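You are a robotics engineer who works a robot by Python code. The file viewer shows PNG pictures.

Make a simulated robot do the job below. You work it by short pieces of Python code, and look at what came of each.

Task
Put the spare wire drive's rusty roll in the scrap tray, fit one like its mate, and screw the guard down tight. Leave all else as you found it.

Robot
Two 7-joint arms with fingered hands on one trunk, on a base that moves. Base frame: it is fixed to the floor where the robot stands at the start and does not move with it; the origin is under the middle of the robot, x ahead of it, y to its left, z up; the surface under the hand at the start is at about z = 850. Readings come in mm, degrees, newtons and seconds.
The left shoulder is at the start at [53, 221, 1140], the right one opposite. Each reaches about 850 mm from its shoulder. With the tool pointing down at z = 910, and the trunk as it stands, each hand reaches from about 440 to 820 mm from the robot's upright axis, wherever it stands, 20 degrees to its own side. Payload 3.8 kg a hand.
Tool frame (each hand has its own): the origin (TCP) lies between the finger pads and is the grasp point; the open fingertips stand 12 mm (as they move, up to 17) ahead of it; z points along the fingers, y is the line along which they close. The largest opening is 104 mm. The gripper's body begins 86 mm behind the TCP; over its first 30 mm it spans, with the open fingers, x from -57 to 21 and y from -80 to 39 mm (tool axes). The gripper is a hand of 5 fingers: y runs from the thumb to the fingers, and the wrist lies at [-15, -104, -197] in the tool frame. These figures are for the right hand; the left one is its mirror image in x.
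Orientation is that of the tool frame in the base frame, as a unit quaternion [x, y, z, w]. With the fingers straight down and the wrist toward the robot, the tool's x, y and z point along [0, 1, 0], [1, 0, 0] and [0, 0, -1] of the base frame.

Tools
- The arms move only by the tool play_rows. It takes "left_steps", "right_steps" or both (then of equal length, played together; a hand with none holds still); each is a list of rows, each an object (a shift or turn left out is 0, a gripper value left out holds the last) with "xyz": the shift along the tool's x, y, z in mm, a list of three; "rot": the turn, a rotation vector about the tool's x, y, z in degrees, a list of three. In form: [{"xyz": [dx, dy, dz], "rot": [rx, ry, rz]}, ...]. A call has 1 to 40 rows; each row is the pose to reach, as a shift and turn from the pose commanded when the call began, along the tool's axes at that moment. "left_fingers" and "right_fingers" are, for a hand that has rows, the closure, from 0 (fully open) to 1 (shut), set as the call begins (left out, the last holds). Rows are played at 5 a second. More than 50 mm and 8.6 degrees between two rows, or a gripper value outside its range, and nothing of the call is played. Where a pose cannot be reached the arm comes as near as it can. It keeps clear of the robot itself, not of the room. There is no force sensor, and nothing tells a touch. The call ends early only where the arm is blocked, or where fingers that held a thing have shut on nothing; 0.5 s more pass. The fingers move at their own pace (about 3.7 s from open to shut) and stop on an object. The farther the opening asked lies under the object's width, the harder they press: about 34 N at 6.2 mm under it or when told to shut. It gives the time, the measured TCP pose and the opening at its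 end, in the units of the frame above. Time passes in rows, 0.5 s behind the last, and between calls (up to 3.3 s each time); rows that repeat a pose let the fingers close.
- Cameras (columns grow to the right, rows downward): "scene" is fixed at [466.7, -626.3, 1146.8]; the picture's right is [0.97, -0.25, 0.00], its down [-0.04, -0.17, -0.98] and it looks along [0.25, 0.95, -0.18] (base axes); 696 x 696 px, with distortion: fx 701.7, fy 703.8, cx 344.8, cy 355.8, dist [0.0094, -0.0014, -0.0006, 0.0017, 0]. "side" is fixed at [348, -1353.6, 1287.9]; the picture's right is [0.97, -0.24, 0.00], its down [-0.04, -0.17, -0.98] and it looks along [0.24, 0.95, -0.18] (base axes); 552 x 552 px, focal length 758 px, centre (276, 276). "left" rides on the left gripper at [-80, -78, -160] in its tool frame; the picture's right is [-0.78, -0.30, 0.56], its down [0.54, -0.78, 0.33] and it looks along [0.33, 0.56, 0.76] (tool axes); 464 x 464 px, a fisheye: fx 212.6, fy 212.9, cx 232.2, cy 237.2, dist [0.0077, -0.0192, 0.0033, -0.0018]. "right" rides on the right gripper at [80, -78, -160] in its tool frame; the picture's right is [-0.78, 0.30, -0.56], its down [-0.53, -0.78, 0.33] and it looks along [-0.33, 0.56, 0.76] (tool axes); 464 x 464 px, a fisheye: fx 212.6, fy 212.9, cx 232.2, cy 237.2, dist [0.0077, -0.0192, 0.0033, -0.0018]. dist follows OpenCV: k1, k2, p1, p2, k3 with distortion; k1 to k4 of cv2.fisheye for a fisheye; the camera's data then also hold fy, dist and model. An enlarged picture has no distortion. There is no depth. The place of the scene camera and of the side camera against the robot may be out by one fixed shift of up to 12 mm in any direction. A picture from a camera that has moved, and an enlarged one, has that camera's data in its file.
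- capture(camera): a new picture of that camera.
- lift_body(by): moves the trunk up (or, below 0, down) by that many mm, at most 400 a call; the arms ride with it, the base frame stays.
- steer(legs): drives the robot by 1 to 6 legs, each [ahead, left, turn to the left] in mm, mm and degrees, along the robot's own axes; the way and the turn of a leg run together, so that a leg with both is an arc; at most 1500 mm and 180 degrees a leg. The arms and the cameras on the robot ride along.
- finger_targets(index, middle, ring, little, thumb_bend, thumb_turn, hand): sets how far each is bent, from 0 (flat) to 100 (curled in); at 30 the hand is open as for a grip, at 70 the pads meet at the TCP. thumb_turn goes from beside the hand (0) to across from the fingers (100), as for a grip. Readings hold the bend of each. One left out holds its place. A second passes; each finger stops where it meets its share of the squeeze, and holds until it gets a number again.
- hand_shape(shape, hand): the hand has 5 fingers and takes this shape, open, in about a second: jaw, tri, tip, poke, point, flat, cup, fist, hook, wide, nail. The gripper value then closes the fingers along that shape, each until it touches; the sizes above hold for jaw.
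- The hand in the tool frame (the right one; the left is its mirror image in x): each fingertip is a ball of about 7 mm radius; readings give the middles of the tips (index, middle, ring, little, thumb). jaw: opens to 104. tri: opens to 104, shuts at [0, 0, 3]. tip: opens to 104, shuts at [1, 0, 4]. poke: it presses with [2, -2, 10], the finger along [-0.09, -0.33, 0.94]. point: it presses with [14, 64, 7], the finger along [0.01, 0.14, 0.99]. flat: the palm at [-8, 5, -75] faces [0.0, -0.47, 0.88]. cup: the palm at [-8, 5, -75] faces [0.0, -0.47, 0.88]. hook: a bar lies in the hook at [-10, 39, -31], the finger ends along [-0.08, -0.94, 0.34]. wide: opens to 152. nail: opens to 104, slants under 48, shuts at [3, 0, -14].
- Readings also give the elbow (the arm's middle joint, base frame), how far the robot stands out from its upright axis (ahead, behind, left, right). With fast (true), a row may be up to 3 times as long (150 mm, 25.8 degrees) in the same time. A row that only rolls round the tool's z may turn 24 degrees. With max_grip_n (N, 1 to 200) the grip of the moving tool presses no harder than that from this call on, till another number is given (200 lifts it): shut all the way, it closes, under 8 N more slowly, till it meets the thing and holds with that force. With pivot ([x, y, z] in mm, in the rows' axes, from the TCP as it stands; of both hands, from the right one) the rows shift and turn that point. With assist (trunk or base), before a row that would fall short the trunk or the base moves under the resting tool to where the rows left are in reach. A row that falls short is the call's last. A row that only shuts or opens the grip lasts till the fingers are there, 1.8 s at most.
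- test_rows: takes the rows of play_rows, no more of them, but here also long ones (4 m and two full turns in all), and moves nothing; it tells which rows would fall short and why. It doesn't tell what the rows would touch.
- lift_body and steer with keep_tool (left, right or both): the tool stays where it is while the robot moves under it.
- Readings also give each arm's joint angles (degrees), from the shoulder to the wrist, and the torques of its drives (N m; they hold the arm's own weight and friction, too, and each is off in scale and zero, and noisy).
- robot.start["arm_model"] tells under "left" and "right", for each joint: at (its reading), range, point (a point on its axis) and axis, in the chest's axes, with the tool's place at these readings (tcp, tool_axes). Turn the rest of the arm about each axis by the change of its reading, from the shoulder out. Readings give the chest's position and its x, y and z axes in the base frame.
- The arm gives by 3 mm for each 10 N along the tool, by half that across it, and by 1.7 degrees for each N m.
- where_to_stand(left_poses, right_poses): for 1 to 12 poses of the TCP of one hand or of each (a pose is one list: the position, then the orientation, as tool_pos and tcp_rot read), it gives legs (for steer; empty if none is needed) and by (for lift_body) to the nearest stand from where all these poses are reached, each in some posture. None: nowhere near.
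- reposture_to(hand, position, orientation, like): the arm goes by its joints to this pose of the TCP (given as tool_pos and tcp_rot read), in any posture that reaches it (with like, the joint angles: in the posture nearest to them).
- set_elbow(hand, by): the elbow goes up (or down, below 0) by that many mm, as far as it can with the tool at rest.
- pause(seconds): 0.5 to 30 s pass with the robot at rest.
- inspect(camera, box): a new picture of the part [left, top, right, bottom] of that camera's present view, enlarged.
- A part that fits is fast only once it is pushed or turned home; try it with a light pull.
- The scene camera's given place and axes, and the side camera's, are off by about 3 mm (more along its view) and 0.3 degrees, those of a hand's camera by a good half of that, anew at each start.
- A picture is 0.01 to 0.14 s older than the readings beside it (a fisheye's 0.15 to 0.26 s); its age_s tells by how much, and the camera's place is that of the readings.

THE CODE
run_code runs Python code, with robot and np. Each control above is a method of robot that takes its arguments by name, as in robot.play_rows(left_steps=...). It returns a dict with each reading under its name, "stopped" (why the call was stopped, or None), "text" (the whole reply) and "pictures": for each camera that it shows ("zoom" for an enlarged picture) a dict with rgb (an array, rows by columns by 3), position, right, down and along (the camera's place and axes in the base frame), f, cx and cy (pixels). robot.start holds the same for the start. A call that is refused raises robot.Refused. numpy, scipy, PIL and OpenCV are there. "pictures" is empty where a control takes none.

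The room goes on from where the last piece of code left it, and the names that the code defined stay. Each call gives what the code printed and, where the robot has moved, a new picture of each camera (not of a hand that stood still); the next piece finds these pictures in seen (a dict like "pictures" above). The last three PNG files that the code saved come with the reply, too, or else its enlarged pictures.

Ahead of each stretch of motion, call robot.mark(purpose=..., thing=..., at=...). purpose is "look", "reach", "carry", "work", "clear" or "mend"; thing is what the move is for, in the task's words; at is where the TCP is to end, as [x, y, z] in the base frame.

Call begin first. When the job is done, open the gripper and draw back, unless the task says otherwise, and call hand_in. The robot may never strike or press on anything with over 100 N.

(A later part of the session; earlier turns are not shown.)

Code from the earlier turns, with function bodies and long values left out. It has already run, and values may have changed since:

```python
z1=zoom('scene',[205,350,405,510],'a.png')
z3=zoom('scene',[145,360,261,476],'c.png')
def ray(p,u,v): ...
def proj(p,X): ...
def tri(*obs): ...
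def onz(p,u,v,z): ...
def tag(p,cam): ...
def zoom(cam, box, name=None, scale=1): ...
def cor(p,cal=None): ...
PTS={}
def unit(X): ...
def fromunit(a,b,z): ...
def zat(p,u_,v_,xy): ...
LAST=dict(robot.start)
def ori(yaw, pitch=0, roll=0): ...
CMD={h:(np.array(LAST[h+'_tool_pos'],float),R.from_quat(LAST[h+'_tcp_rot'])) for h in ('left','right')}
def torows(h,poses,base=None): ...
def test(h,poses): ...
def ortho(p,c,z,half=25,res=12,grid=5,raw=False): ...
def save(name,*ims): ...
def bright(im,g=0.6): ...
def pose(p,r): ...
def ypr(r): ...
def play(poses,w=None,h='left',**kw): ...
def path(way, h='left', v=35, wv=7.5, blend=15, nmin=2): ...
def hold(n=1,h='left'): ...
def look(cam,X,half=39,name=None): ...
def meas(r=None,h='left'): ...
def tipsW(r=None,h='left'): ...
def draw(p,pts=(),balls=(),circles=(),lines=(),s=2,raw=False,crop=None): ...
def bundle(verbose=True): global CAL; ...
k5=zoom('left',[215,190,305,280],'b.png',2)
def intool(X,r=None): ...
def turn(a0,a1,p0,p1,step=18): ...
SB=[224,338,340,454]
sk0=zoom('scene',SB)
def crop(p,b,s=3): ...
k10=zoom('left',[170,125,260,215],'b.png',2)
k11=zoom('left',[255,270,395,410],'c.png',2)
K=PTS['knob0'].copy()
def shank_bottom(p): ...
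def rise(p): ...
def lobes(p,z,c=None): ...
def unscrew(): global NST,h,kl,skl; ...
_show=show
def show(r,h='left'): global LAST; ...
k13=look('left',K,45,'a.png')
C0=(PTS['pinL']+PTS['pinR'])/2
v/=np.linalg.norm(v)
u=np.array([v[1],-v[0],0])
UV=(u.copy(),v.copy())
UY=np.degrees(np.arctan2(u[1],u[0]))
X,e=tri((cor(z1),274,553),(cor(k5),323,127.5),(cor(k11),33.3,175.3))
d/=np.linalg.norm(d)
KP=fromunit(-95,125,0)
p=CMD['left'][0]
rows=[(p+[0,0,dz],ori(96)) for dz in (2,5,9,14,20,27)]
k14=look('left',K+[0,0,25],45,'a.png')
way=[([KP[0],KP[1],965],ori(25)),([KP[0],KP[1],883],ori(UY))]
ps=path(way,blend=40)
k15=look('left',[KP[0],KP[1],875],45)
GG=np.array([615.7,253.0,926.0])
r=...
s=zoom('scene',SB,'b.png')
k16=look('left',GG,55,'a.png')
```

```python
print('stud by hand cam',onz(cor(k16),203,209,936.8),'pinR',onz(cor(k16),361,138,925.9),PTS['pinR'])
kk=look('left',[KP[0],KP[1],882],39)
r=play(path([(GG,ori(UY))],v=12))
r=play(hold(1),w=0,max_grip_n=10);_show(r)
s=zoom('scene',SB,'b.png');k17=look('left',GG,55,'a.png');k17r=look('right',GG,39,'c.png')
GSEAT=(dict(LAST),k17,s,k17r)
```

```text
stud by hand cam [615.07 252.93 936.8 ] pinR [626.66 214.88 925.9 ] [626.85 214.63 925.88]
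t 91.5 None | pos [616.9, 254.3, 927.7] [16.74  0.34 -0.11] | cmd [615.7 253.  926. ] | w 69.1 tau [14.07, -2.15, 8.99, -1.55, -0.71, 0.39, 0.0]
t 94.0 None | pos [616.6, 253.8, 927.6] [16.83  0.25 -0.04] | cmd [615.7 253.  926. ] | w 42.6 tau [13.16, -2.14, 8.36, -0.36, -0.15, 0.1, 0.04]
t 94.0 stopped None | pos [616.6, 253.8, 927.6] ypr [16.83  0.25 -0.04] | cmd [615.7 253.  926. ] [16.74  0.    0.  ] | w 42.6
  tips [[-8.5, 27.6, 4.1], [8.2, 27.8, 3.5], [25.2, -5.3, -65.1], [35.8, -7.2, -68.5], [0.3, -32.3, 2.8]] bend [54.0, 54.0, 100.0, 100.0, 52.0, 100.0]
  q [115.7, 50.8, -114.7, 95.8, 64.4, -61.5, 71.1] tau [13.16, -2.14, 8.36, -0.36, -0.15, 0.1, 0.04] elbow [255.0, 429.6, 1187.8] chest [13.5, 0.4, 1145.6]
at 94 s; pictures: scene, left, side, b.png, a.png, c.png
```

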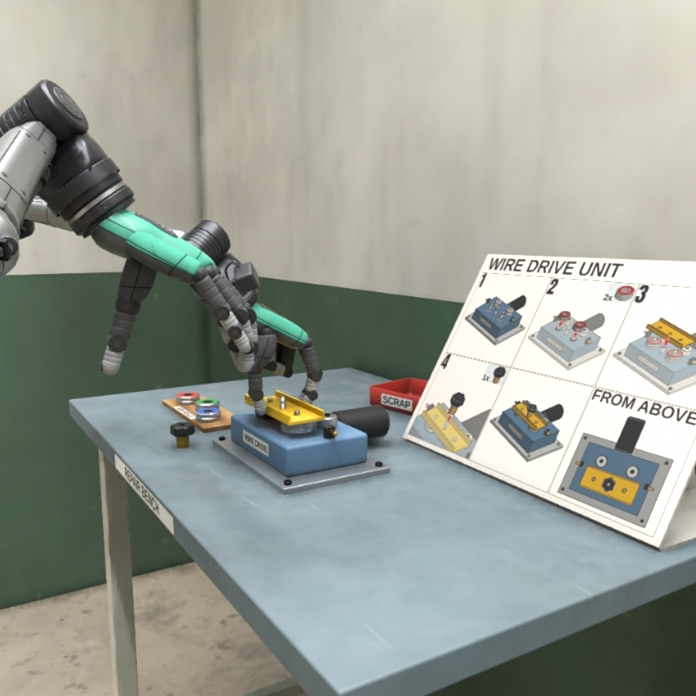

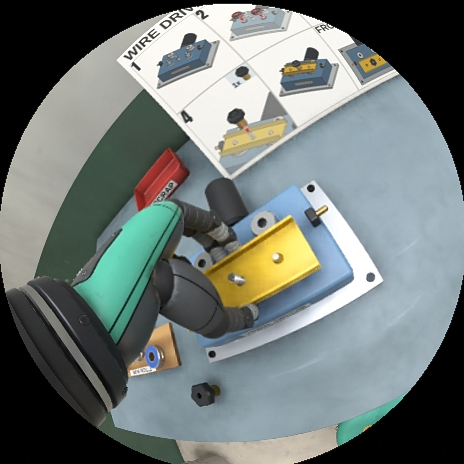

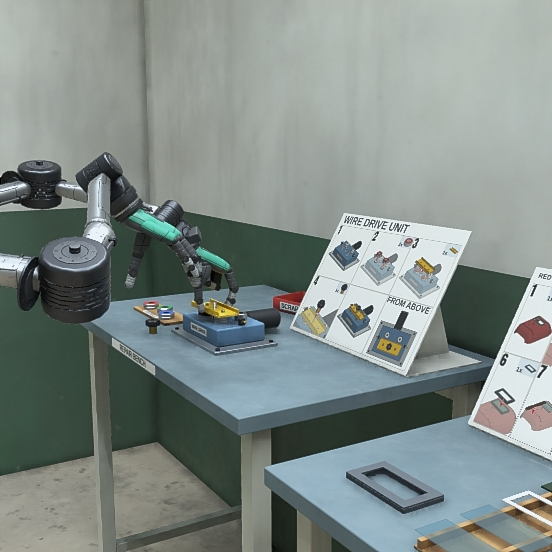

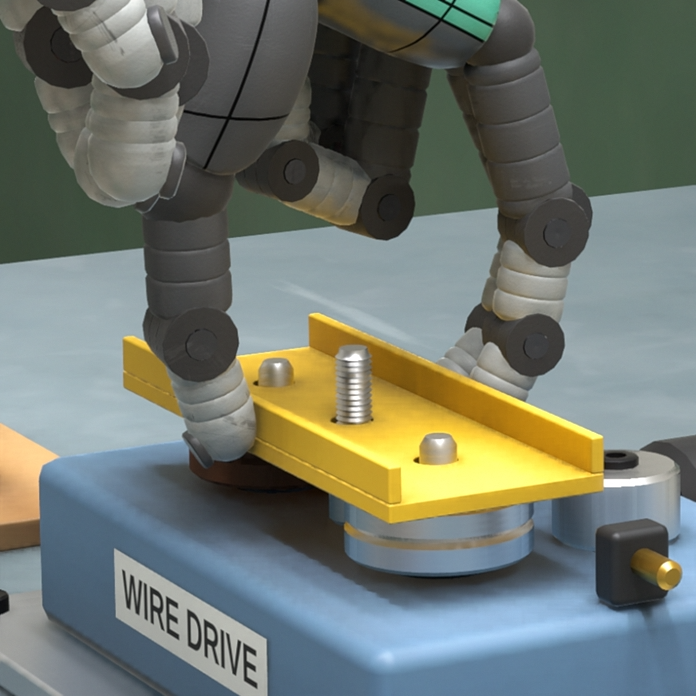

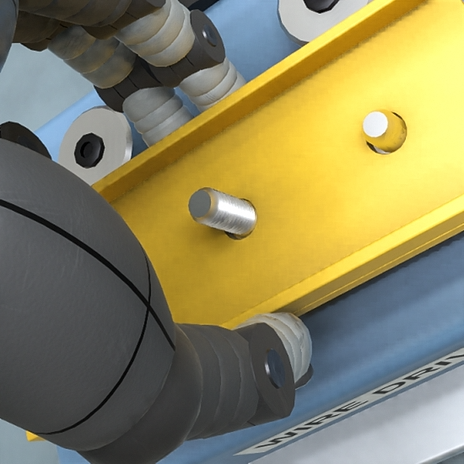

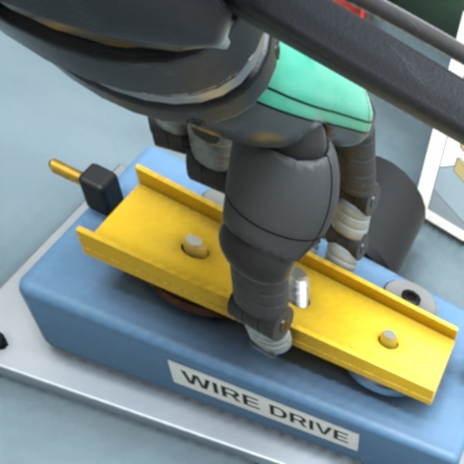

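```python
GP=fromunit(-112,10,0);print(GP)
robot.mark(purpose='carry',thing='guard',at=[GP[0],GP[1],862])
p=CMD['left'][0]+0.7*UV[0]
r=play([(p+[0,0,dz],ori(UY)) for dz in (2,5,9,14,20,27,34,40)]);_show(r)
s=zoom('scene',SB,'b.png');k18=look('left',GG+[0,0,15],65,'a.png');k18r=look('right',GG,39,'c.png')
GUP=(dict(LAST),k18,s,k18r)
```

```text
[505.3  230.42   0.  ]
t 95.9 None | pos [616.3, 254.6, 967.1] [16.83  0.34 -0.11] | cmd [616.37 253.2  966.  ] | w 42.9 tau [14.0, -2.25, 9.15, -1.86, -0.6, 0.33, -0.05]
t 95.9 stopped None | pos [616.3, 254.6, 967.1] ypr [16.83  0.34 -0.11] | cmd [616.37 253.2  966.  ] [16.74  0.    0.  ] | w 42.9
  tips [[-8.5, 27.6, 4.1], [7.9, 28.7, 4.1], [25.1, -4.1, -66.3], [37.2, -5.1, -71.2], [0.2, -33.1, 3.2]] bend [54.0, 54.0, 100.0, 100.0, 52.0, 100.0]
  q [118.6, 51.5, -111.8, 95.8, 67.9, -65.5, 67.5] tau [14.0, -2.25, 9.15, -1.86, -0.6, 0.33, -0.05] elbow [251.1, 429.9, 1201.9] chest [13.4, 0.3, 1145.6]
at 96 s; pictures: scene, left, side, b.png, a.png, c.png
```

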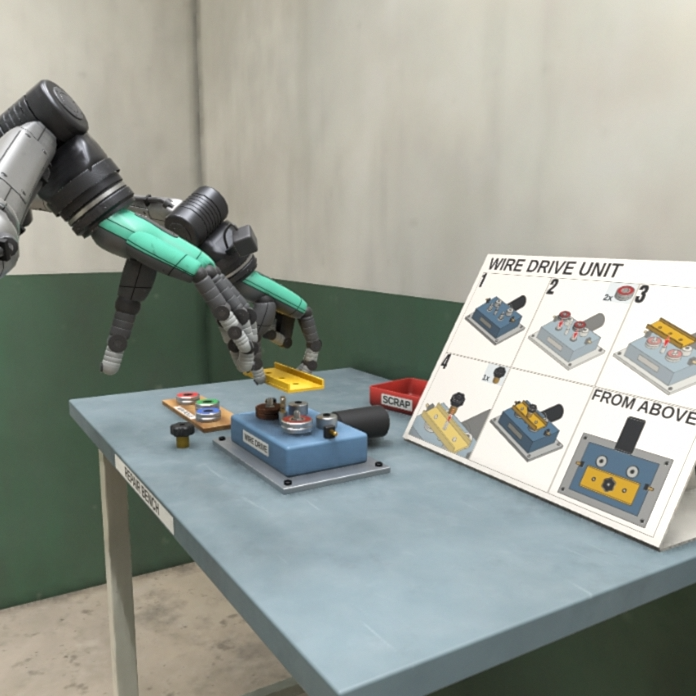

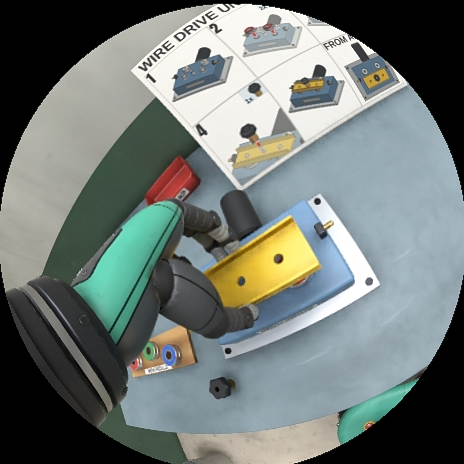

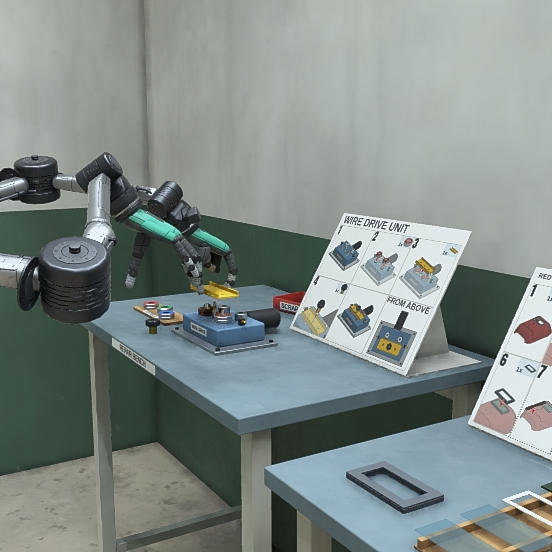

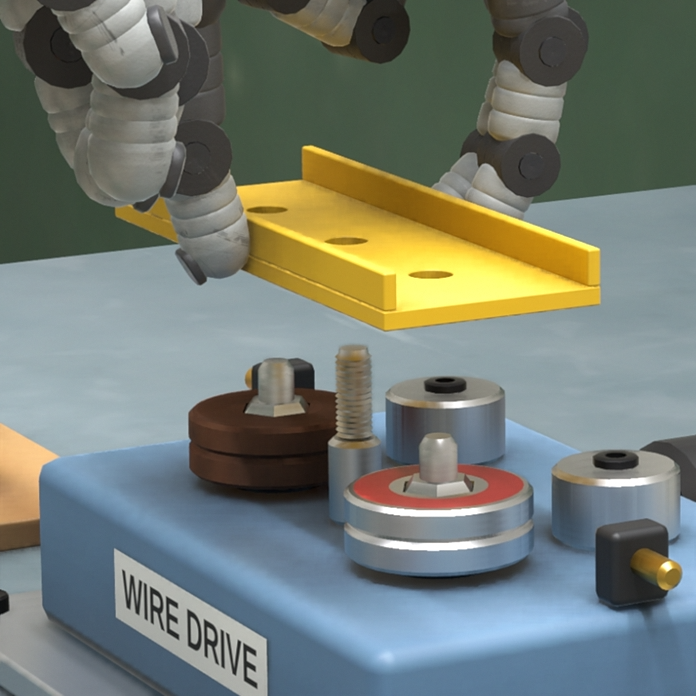

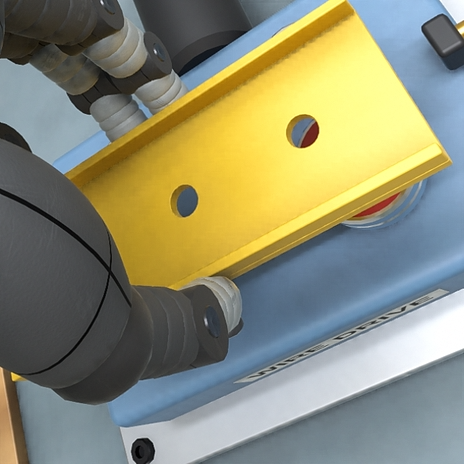

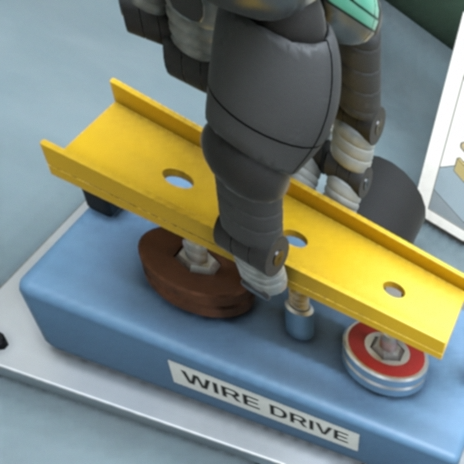

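```python
ps=path([([GP[0],GP[1],955],ori(UY)),([GP[0],GP[1],872],ori(UY))],blend=30,v=28)+[([GP[0],GP[1],z],ori(UY)) for z in (866,863,861.5)]
t=test('left',ps);print(t['text'])
assert 'every row' in t['text']
r=play(ps);_show(r)
s=look('scene',[GP[0],GP[1],865],58,'b.png');k19=look('left',[GP[0],GP[1],856],65,'a.png')
```

```text
every row is in reach
left fingertips at the last pose, as now bent (base frame): [[534.0, 231.0, 858.0], [529.0, 247.0, 858.0], [494.0, 254.0, 928.0], [489.0, 265.0, 933.0], [473.0, 221.0, 859.0]]
t 99.0 None | pos [503.9, 230.9, 862.6] [16.83  0.    0.  ] | cmd [505.3  230.42 861.5 ] | w 42.9 tau [10.28, -2.21, 8.21, -0.47, -0.72, 0.08, 0.01]
t 99.0 stopped None | pos [503.9, 230.9, 862.6] ypr [16.83  0.    0.  ] | cmd [505.3  230.42 861.5 ] [16.74  0.    0.  ] | w 42.9
  tips [[-8.5, 27.6, 4.1], [8.6, 27.0, 4.2], [25.1, -4.1, -66.3], [37.2, -5.1, -71.2], [0.2, -33.1, 3.2]] bend [54.0, 54.0, 100.0, 100.0, 52.0, 100.0]
  q [113.2, 61.4, -120.5, 121.3, 47.5, -66.4, 90.1] tau [10.28, -2.21, 8.21, -0.47, -0.72, 0.08, 0.01] elbow [211.3, 465.5, 1164.8] chest [13.3, 0.4, 1145.5]
at 99 s; pictures: scene, left, side, b.png, a.png
```

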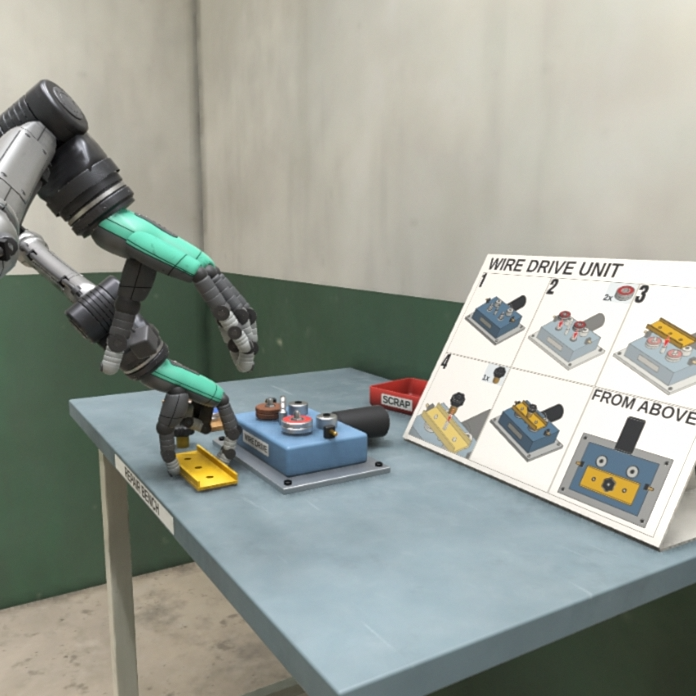

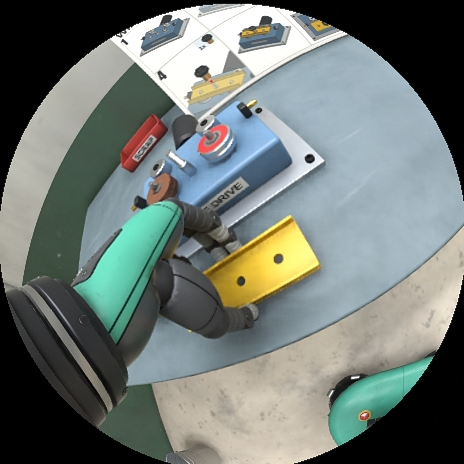

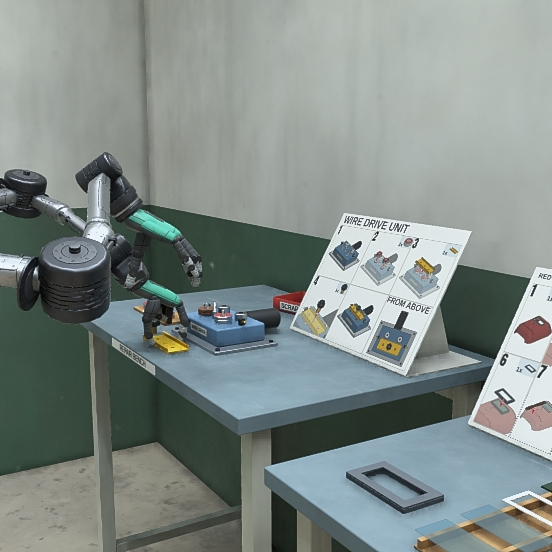

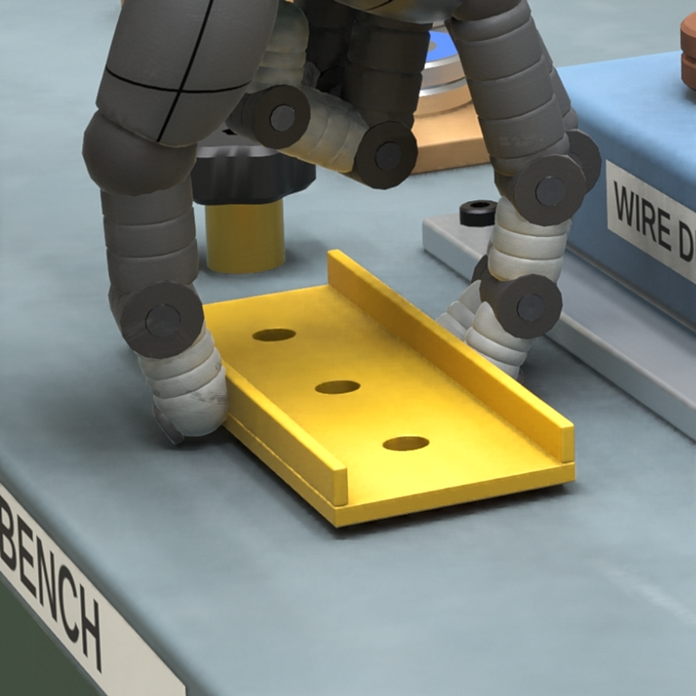

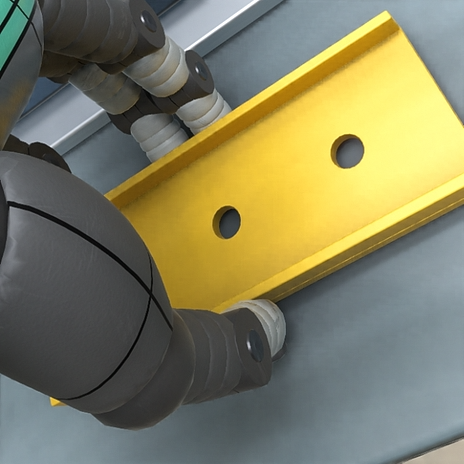

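```python
robot.mark(purpose='clear',thing='guard',at=[GP[0],GP[1],862])
r=play(hold(1),w=62)
s=look('scene',[GP[0],GP[1],865],58,'c.png');k19=look('left',[GP[0],GP[1],856],65);GDOWN=(dict(LAST),k19,s)
PL=PTS['pinL'].copy()
robot.mark(purpose='reach',thing='rusty roll',at=[PL[0],PL[1],911])
ps=path([([GP[0],GP[1],905],ori(UY)),([GP[0]+15,GP[1]+10,958],ori(5)),([PL[0],PL[1],955],ori(-38))],blend=22,v=30)
t=test('left',ps);assert 'every row' in t['text']
r=play(ps)
r=robot.hand_shape(shape='tip',hand='left');_show(r)
s=zoom('scene',SB,'b.png');k20=look('left',[PL[0],PL[1],914],39,'a.png');k20r=look('right',[PL[0],PL[1],914],39)
```

```text
t 100.5 None | pos [503.8, 230.9, 862.5] [16.83  0.16  0.02] | cmd [505.3  230.42 861.5 ] | w 64.8 tau [10.82, -1.67, 8.3, -0.29, -0.68, 0.06, -0.02]
t 103.2 None | pos [603.6, 289.5, 956.7] [-38.05  -0.    -0.26] | cmd [604.02 291.57 955.  ] | w 64.3 tau [13.56, -2.2, 9.53, -0.69, 0.13, 0.85, -0.02]
t 104.1 stopped None | pos [603.3, 290.5, 956.8] ypr [-37.95  -0.16  -0.2 ] | cmd [604.02 291.57 955.  ] [-38.   0.   0.] | w 98.5
  tips [[-0.2, 58.3, 2.1], [8.5, -4.6, -45.0], [24.4, -6.7, -55.3], [36.0, -7.4, -62.8], [-0.2, -59.2, 2.1]] bend [30.0, 92.0, 95.0, 96.0, 34.0, 97.0]
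  q [113.2, 61.2, -107.5, 84.5, 110.0, -50.7, -20.8] tau [13.39, -2.24, 9.15, -1.1, 0.17, 0.77, 0.0] elbow [214.3, 463.8, 1172.9] chest [13.2, 0.4, 1145.9]
at 104 s; pictures: scene, left, side, c.png, b.png, a.png
```

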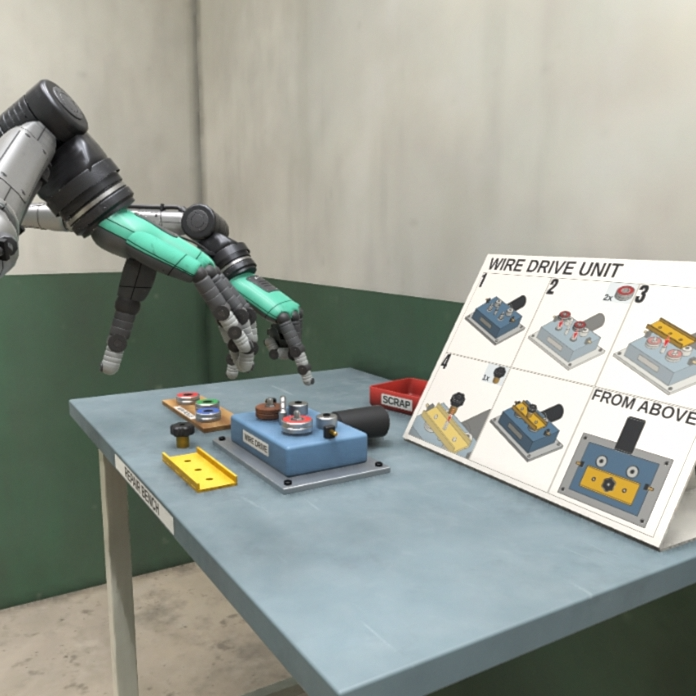

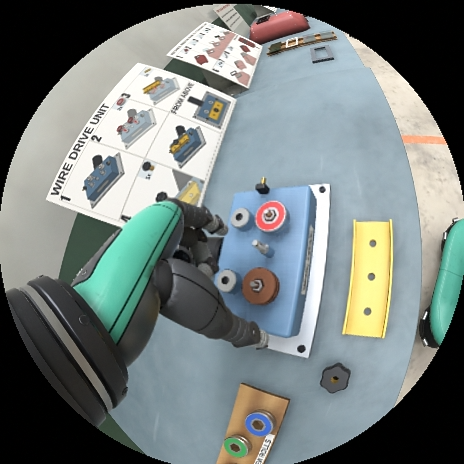

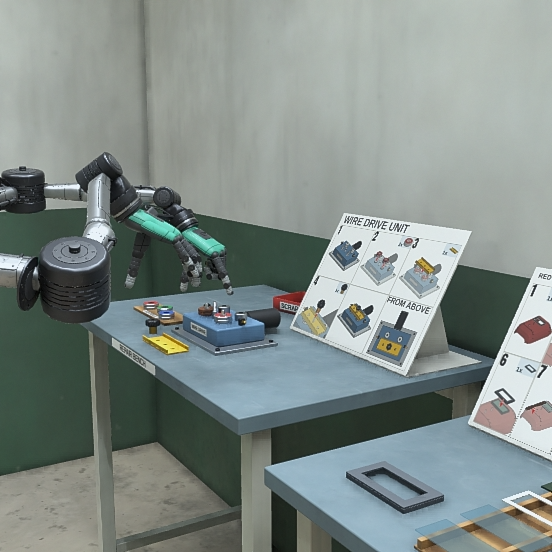

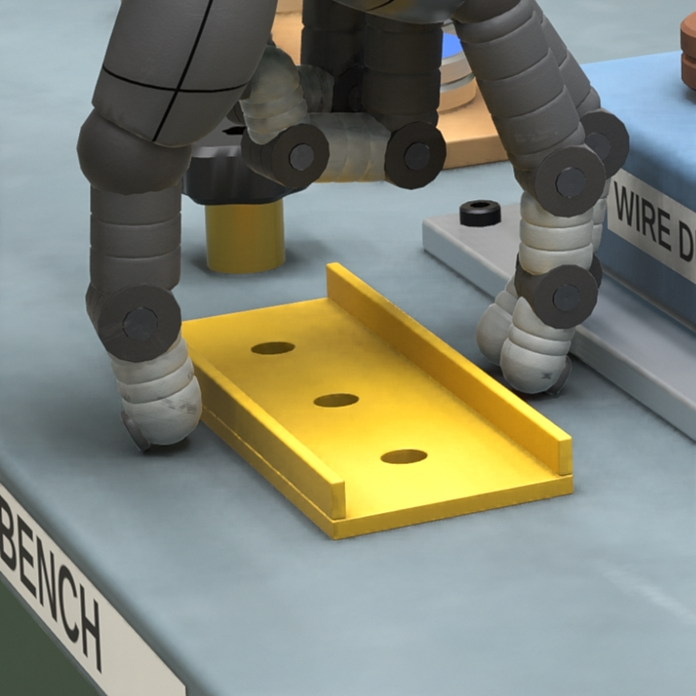

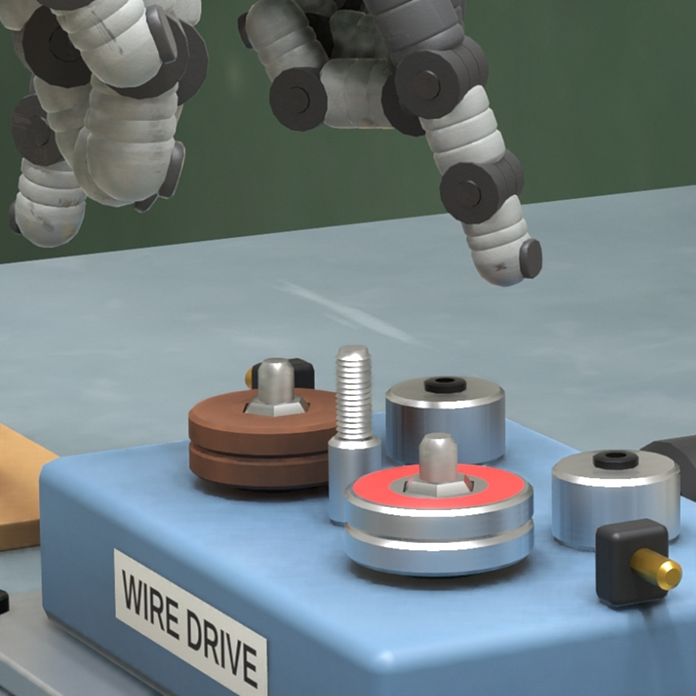

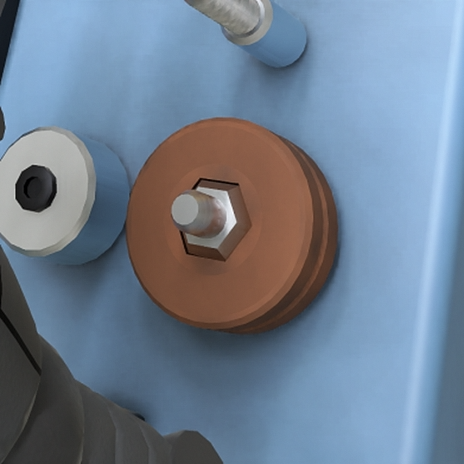

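```python
sopen=s
print('pin by hand cam',onz(cor(k20),185,208,925.9),PL)
print('roll edge',zat(s,189,414,PL),zat(s,189,441,PL),zat(s,189,466,PL),'hex top',zat(s,277,401,PL),'hex base',zat(s,245,410,PL))
save('a.png',ortho(k20,PL,913.9,24,16),ortho(k20,PL,916.9,12,32,2))
km=look('left',[PTS['pinR'][0],PTS['pinR'][1],914],39)
save('b.png',ortho(km,PTS['pinR'],913.9,24,14),ortho(k10,PTS['red'],872.8,24,14))
kg=look('left',[GP[0],GP[1],854],70);kk2=look('left',[KP[0],KP[1],882],39)
```

```text
pin by hand cam [605.06 292.48 925.9 ] [604.02 291.57 925.91]
roll edge [584.2  293.94 914.1 ] [584.04 293.95 907.81] [583.89 293.97 901.98] hex top [603.94 291.58 916.42] hex base [596.74 292.54 914.55]
at 104 s; pictures: a.png, b.png
```

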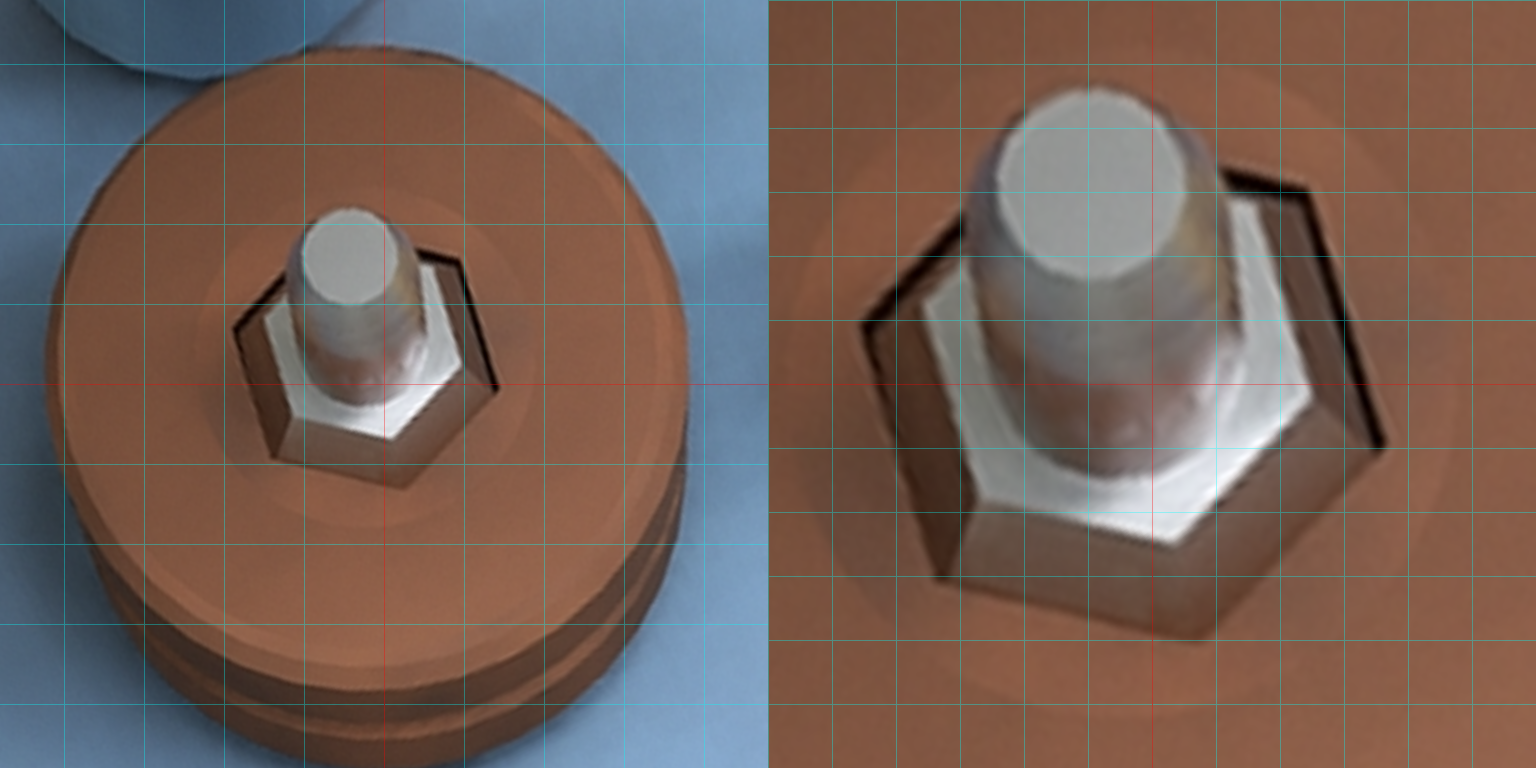

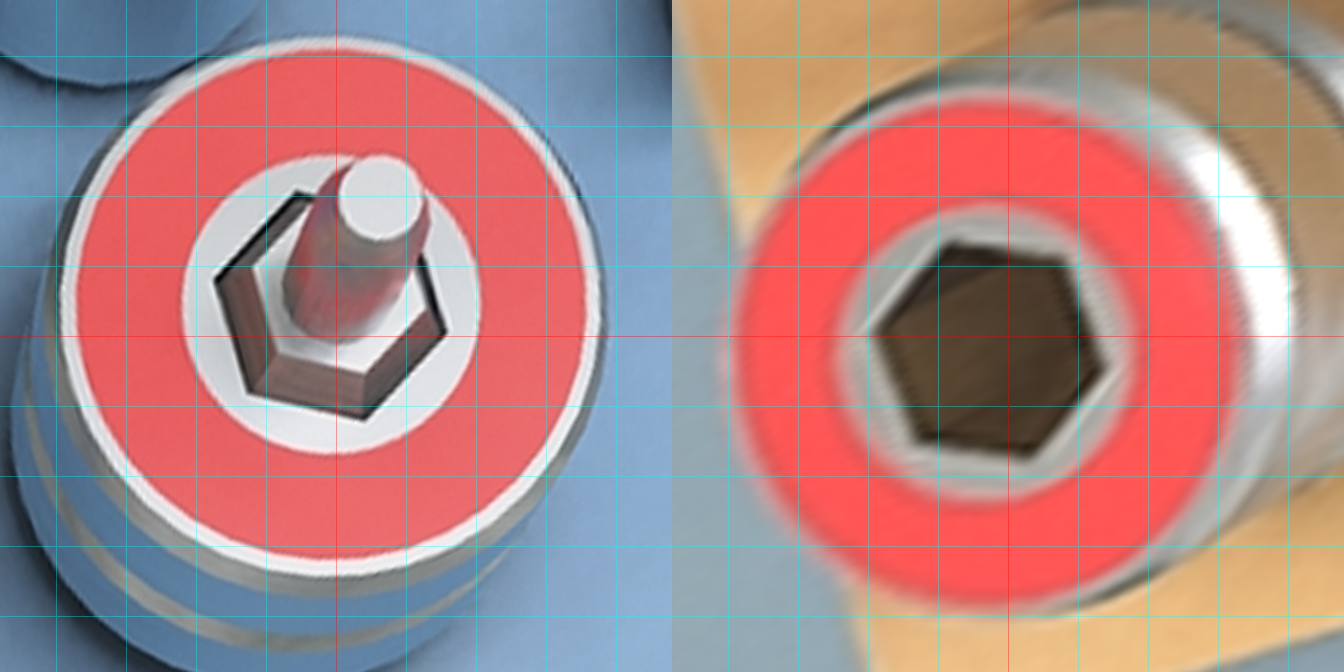

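```python
RG=np.array([PL[0]+.3,PL[1]+.8,910.3])
rows=[([RG[0],RG[1],z],ori(-38)) for z in (953,950,947,944,940,936,932,927,922,917,913,911,910.3)]
r=play(rows,w=52);_show(r)
s=zoom('scene',SB,'b.png');k21=look('left',[PL[0],PL[1],914],45,'a.png')
save('c.png',ortho(k21,meas()[0],925.9,15,16),ortho(k21,meas()[0],908,42,8))
```

```text
t 107.2 None | pos [602.3, 293.3, 911.3] [-37.95  -0.16  -0.2 ] | cmd [604.32 292.37 910.3 ] | w 51.1 tau [13.07, -1.35, 9.26, -1.29, 0.25, 0.7, -0.04]
t 107.2 stopped None | pos [602.3, 293.3, 911.3] ypr [-37.95  -0.16  -0.2 ] | cmd [604.32 292.37 910.3 ] [-38.   0.   0.] | w 51.1
  tips [[-0.8, 33.5, 4.3], [9.1, -3.3, -46.8], [24.4, -6.7, -55.3], [36.0, -7.4, -62.8], [0.0, -34.1, 2.9]] bend [50.0, 93.0, 95.0, 96.0, 50.0, 100.0]
  q [109.6, 60.9, -110.3, 84.1, 110.6, -44.9, -23.0] tau [13.07, -1.35, 9.26, -1.29, 0.25, 0.7, -0.04] elbow [219.7, 462.9, 1165.4] chest [13.6, 0.5, 1145.4]
at 107 s; pictures: scene, left, side, b.png, a.png, c.png
```

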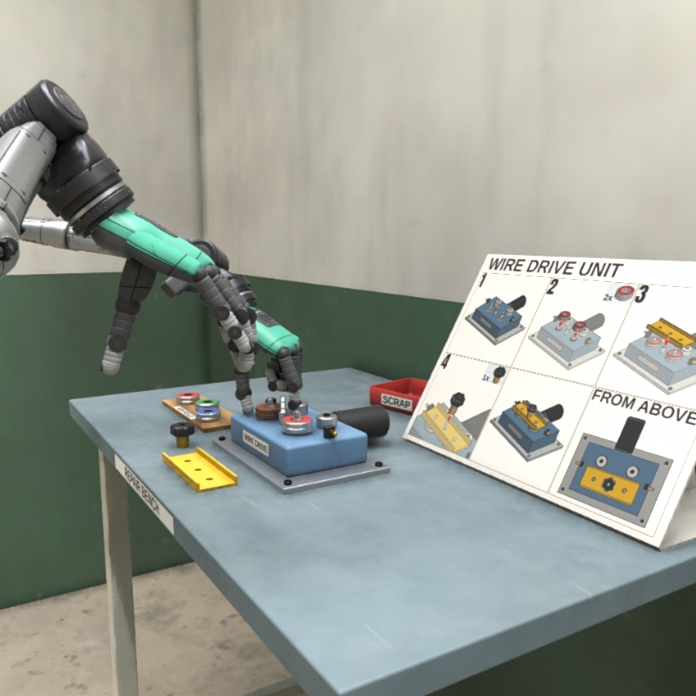

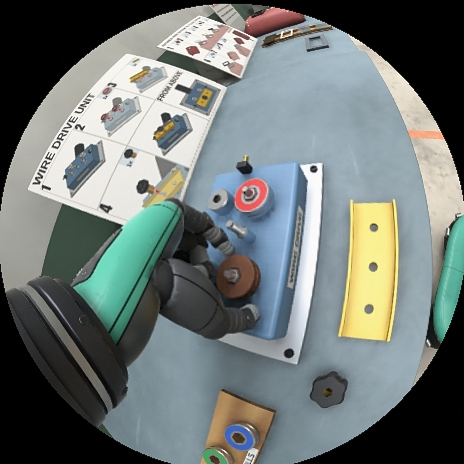

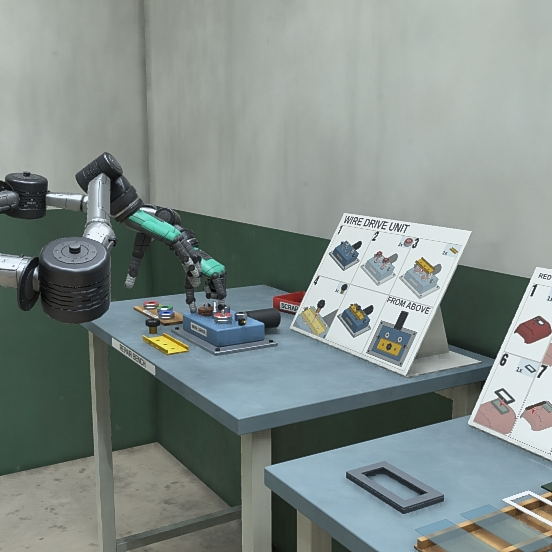

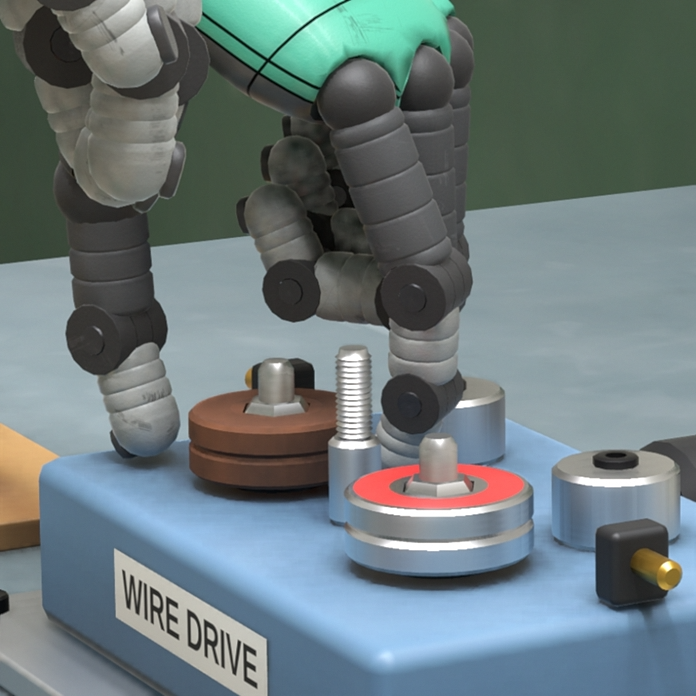

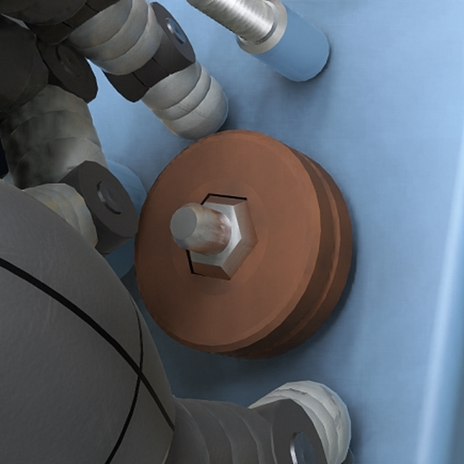

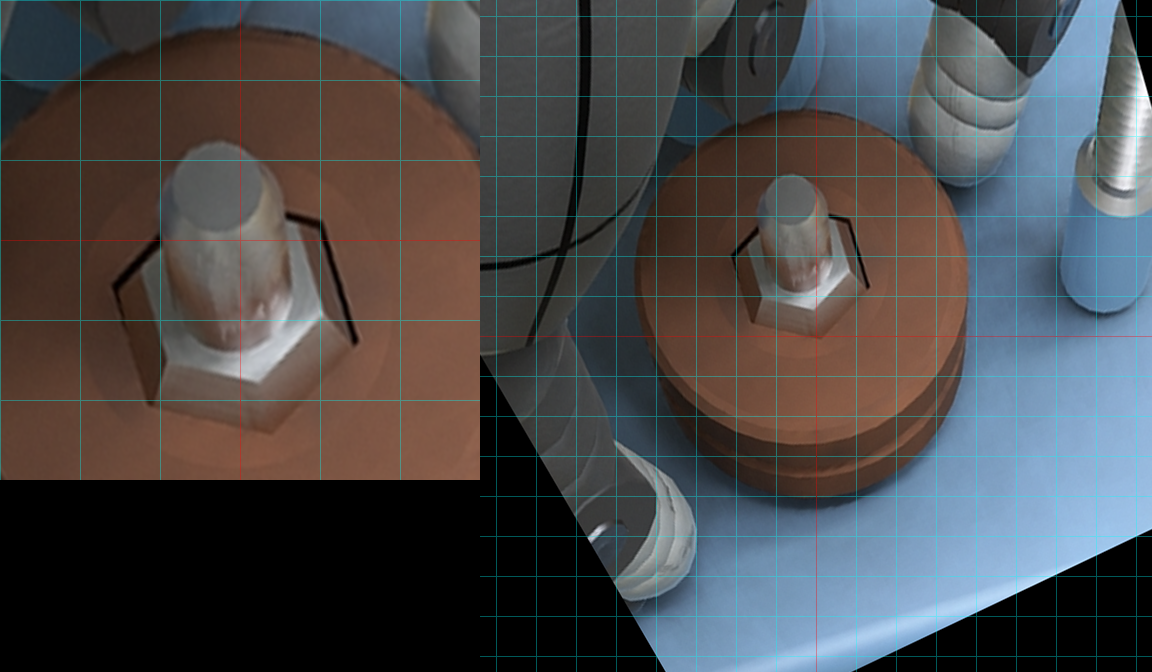

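```python
RG=RG+[2.5,-.3,0]
r=play([(RG,ori(-38))]*2+[(RG,ori(-38))]*5,w=0,max_grip_n=8);_show(r)
s=zoom('scene',SB,'b.png');k22=look('left',[PL[0],PL[1],914],45,'a.png')
save('c.png',ortho(k22,meas()[0],925.9,15,16),ortho(k22,meas()[0],908,42,8))
```

```text
t 109.1 None | pos [605.3, 291.9, 910.9] [-37.95  -0.31  -0.15] | cmd [606.82 292.07 910.3 ] | w 33.8 tau [13.4, -1.29, 8.97, -1.2, 0.1, 0.69, -0.03]
t 109.1 stopped None | pos [605.3, 291.9, 910.9] ypr [-37.95  -0.31  -0.15] | cmd [606.82 292.07 910.3 ] [-38.   0.   0.] | w 33.8
  tips [[0.1, 24.6, 3.6], [9.1, -4.0, -55.0], [25.2, -6.6, -62.6], [36.0, -7.6, -68.0], [-0.7, -26.4, 2.8]] bend [57.0, 98.0, 100.0, 100.0, 56.0, 100.0]
  q [109.3, 60.3, -110.1, 83.4, 110.8, -44.8, -23.2] tau [13.4, -1.29, 8.97, -1.2, 0.1, 0.69, -0.03] elbow [219.2, 460.5, 1160.8] chest [13.4, 0.3, 1145.4]
at 109 s; pictures: scene, left, side, b.png, a.png, c.png
```

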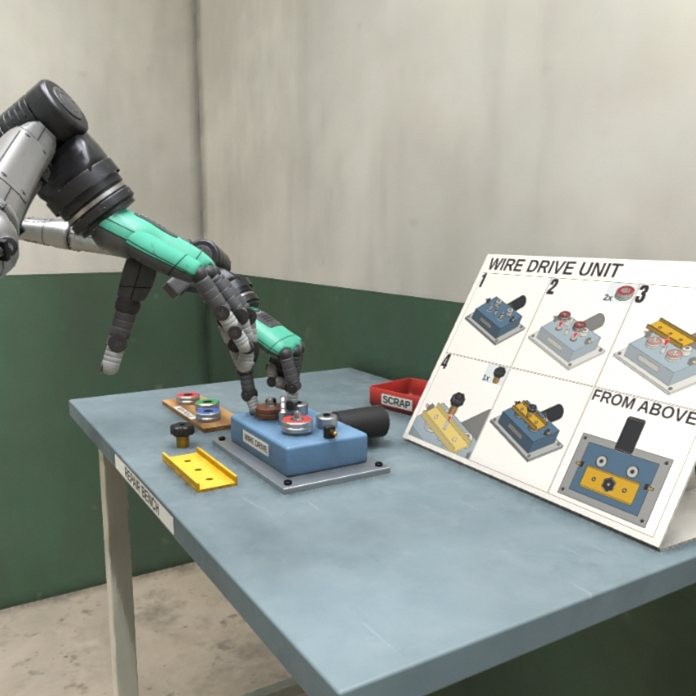

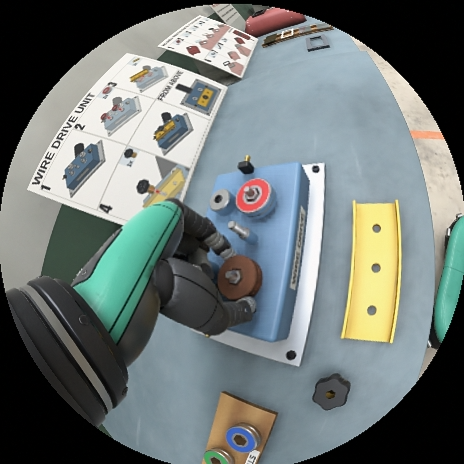

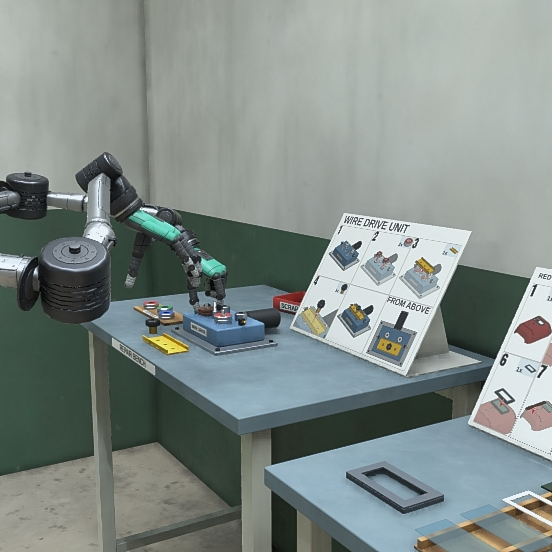

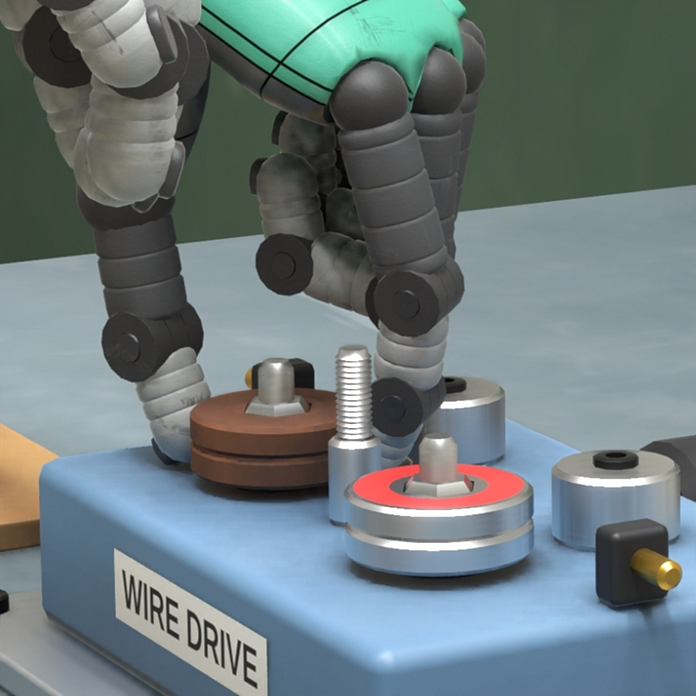

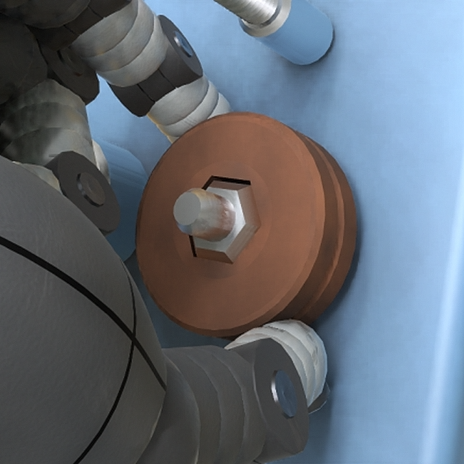

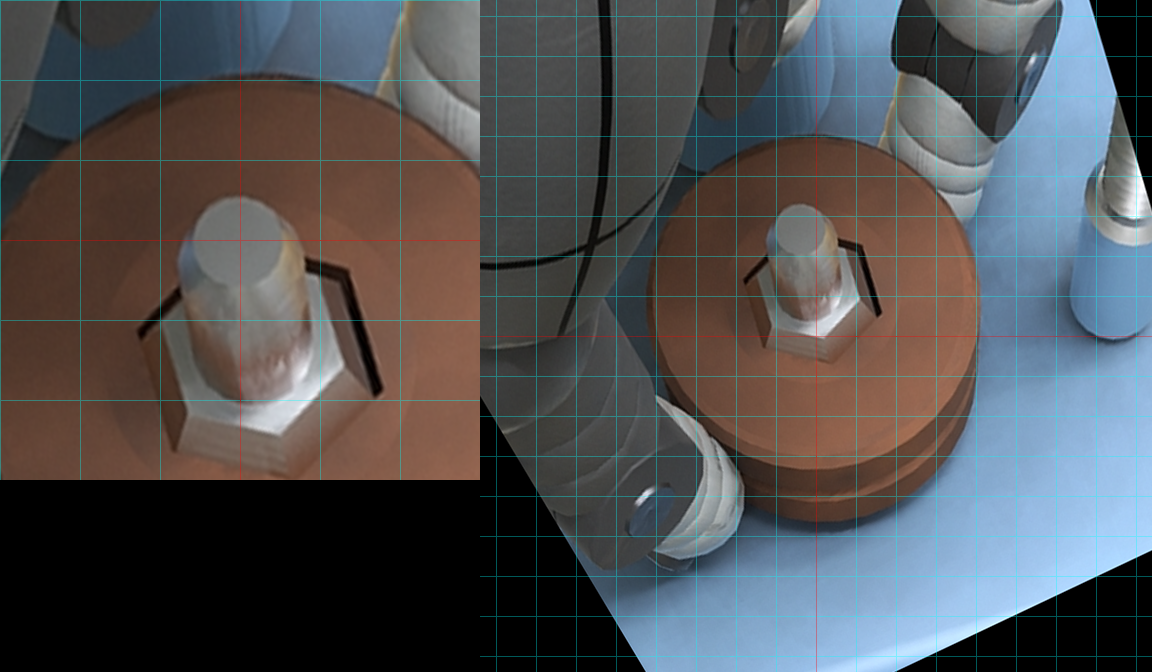

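```python
RSEAT=(dict(LAST),k22,s,tag(robot.capture(camera='left')['pictures']['left'],'left'))
robot.mark(purpose='carry',thing='rusty roll',at=[888,474,868])
r=play([(RG+[0,0,dz],ori(-38)) for dz in (2,5,8,12,16,21,27,34,41,46)]);_show(r)
s=zoom('scene',SB,'b.png');k23=look('left',[PL[0],PL[1],950],45,'a.png');k23r=look('right',[PL[0],PL[1],925],39,'c.png')
RUP=(dict(LAST),k23,s,k23r)
```

```text
t 111.4 None | pos [606.6, 294.3, 957.4] [-37.95  -0.16  -0.2 ] | cmd [606.82 292.07 956.3 ] | w 33.2 tau [14.01, -2.84, 9.75, -1.26, 0.21, 0.8, 0.01]
t 111.4 stopped None | pos [606.6, 294.3, 957.4] ypr [-37.95  -0.16  -0.2 ] | cmd [606.82 292.07 956.3 ] [-38.   0.   0.] | w 33.2
  tips [[0.9, 23.2, 4.4], [9.1, -2.7, -58.0], [25.2, -5.1, -64.6], [37.5, -6.3, -71.3], [-0.2, -27.2, 3.3]] bend [57.0, 100.0, 100.0, 100.0, 56.0, 100.0]
  q [112.9, 60.7, -107.3, 83.5, 110.3, -50.8, -21.3] tau [14.01, -2.84, 9.75, -1.26, 0.21, 0.8, 0.01] elbow [217.1, 463.5, 1173.7] chest [13.5, 0.4, 1145.4]
at 111 s; pictures: scene, left, side, b.png, a.png, c.png
```

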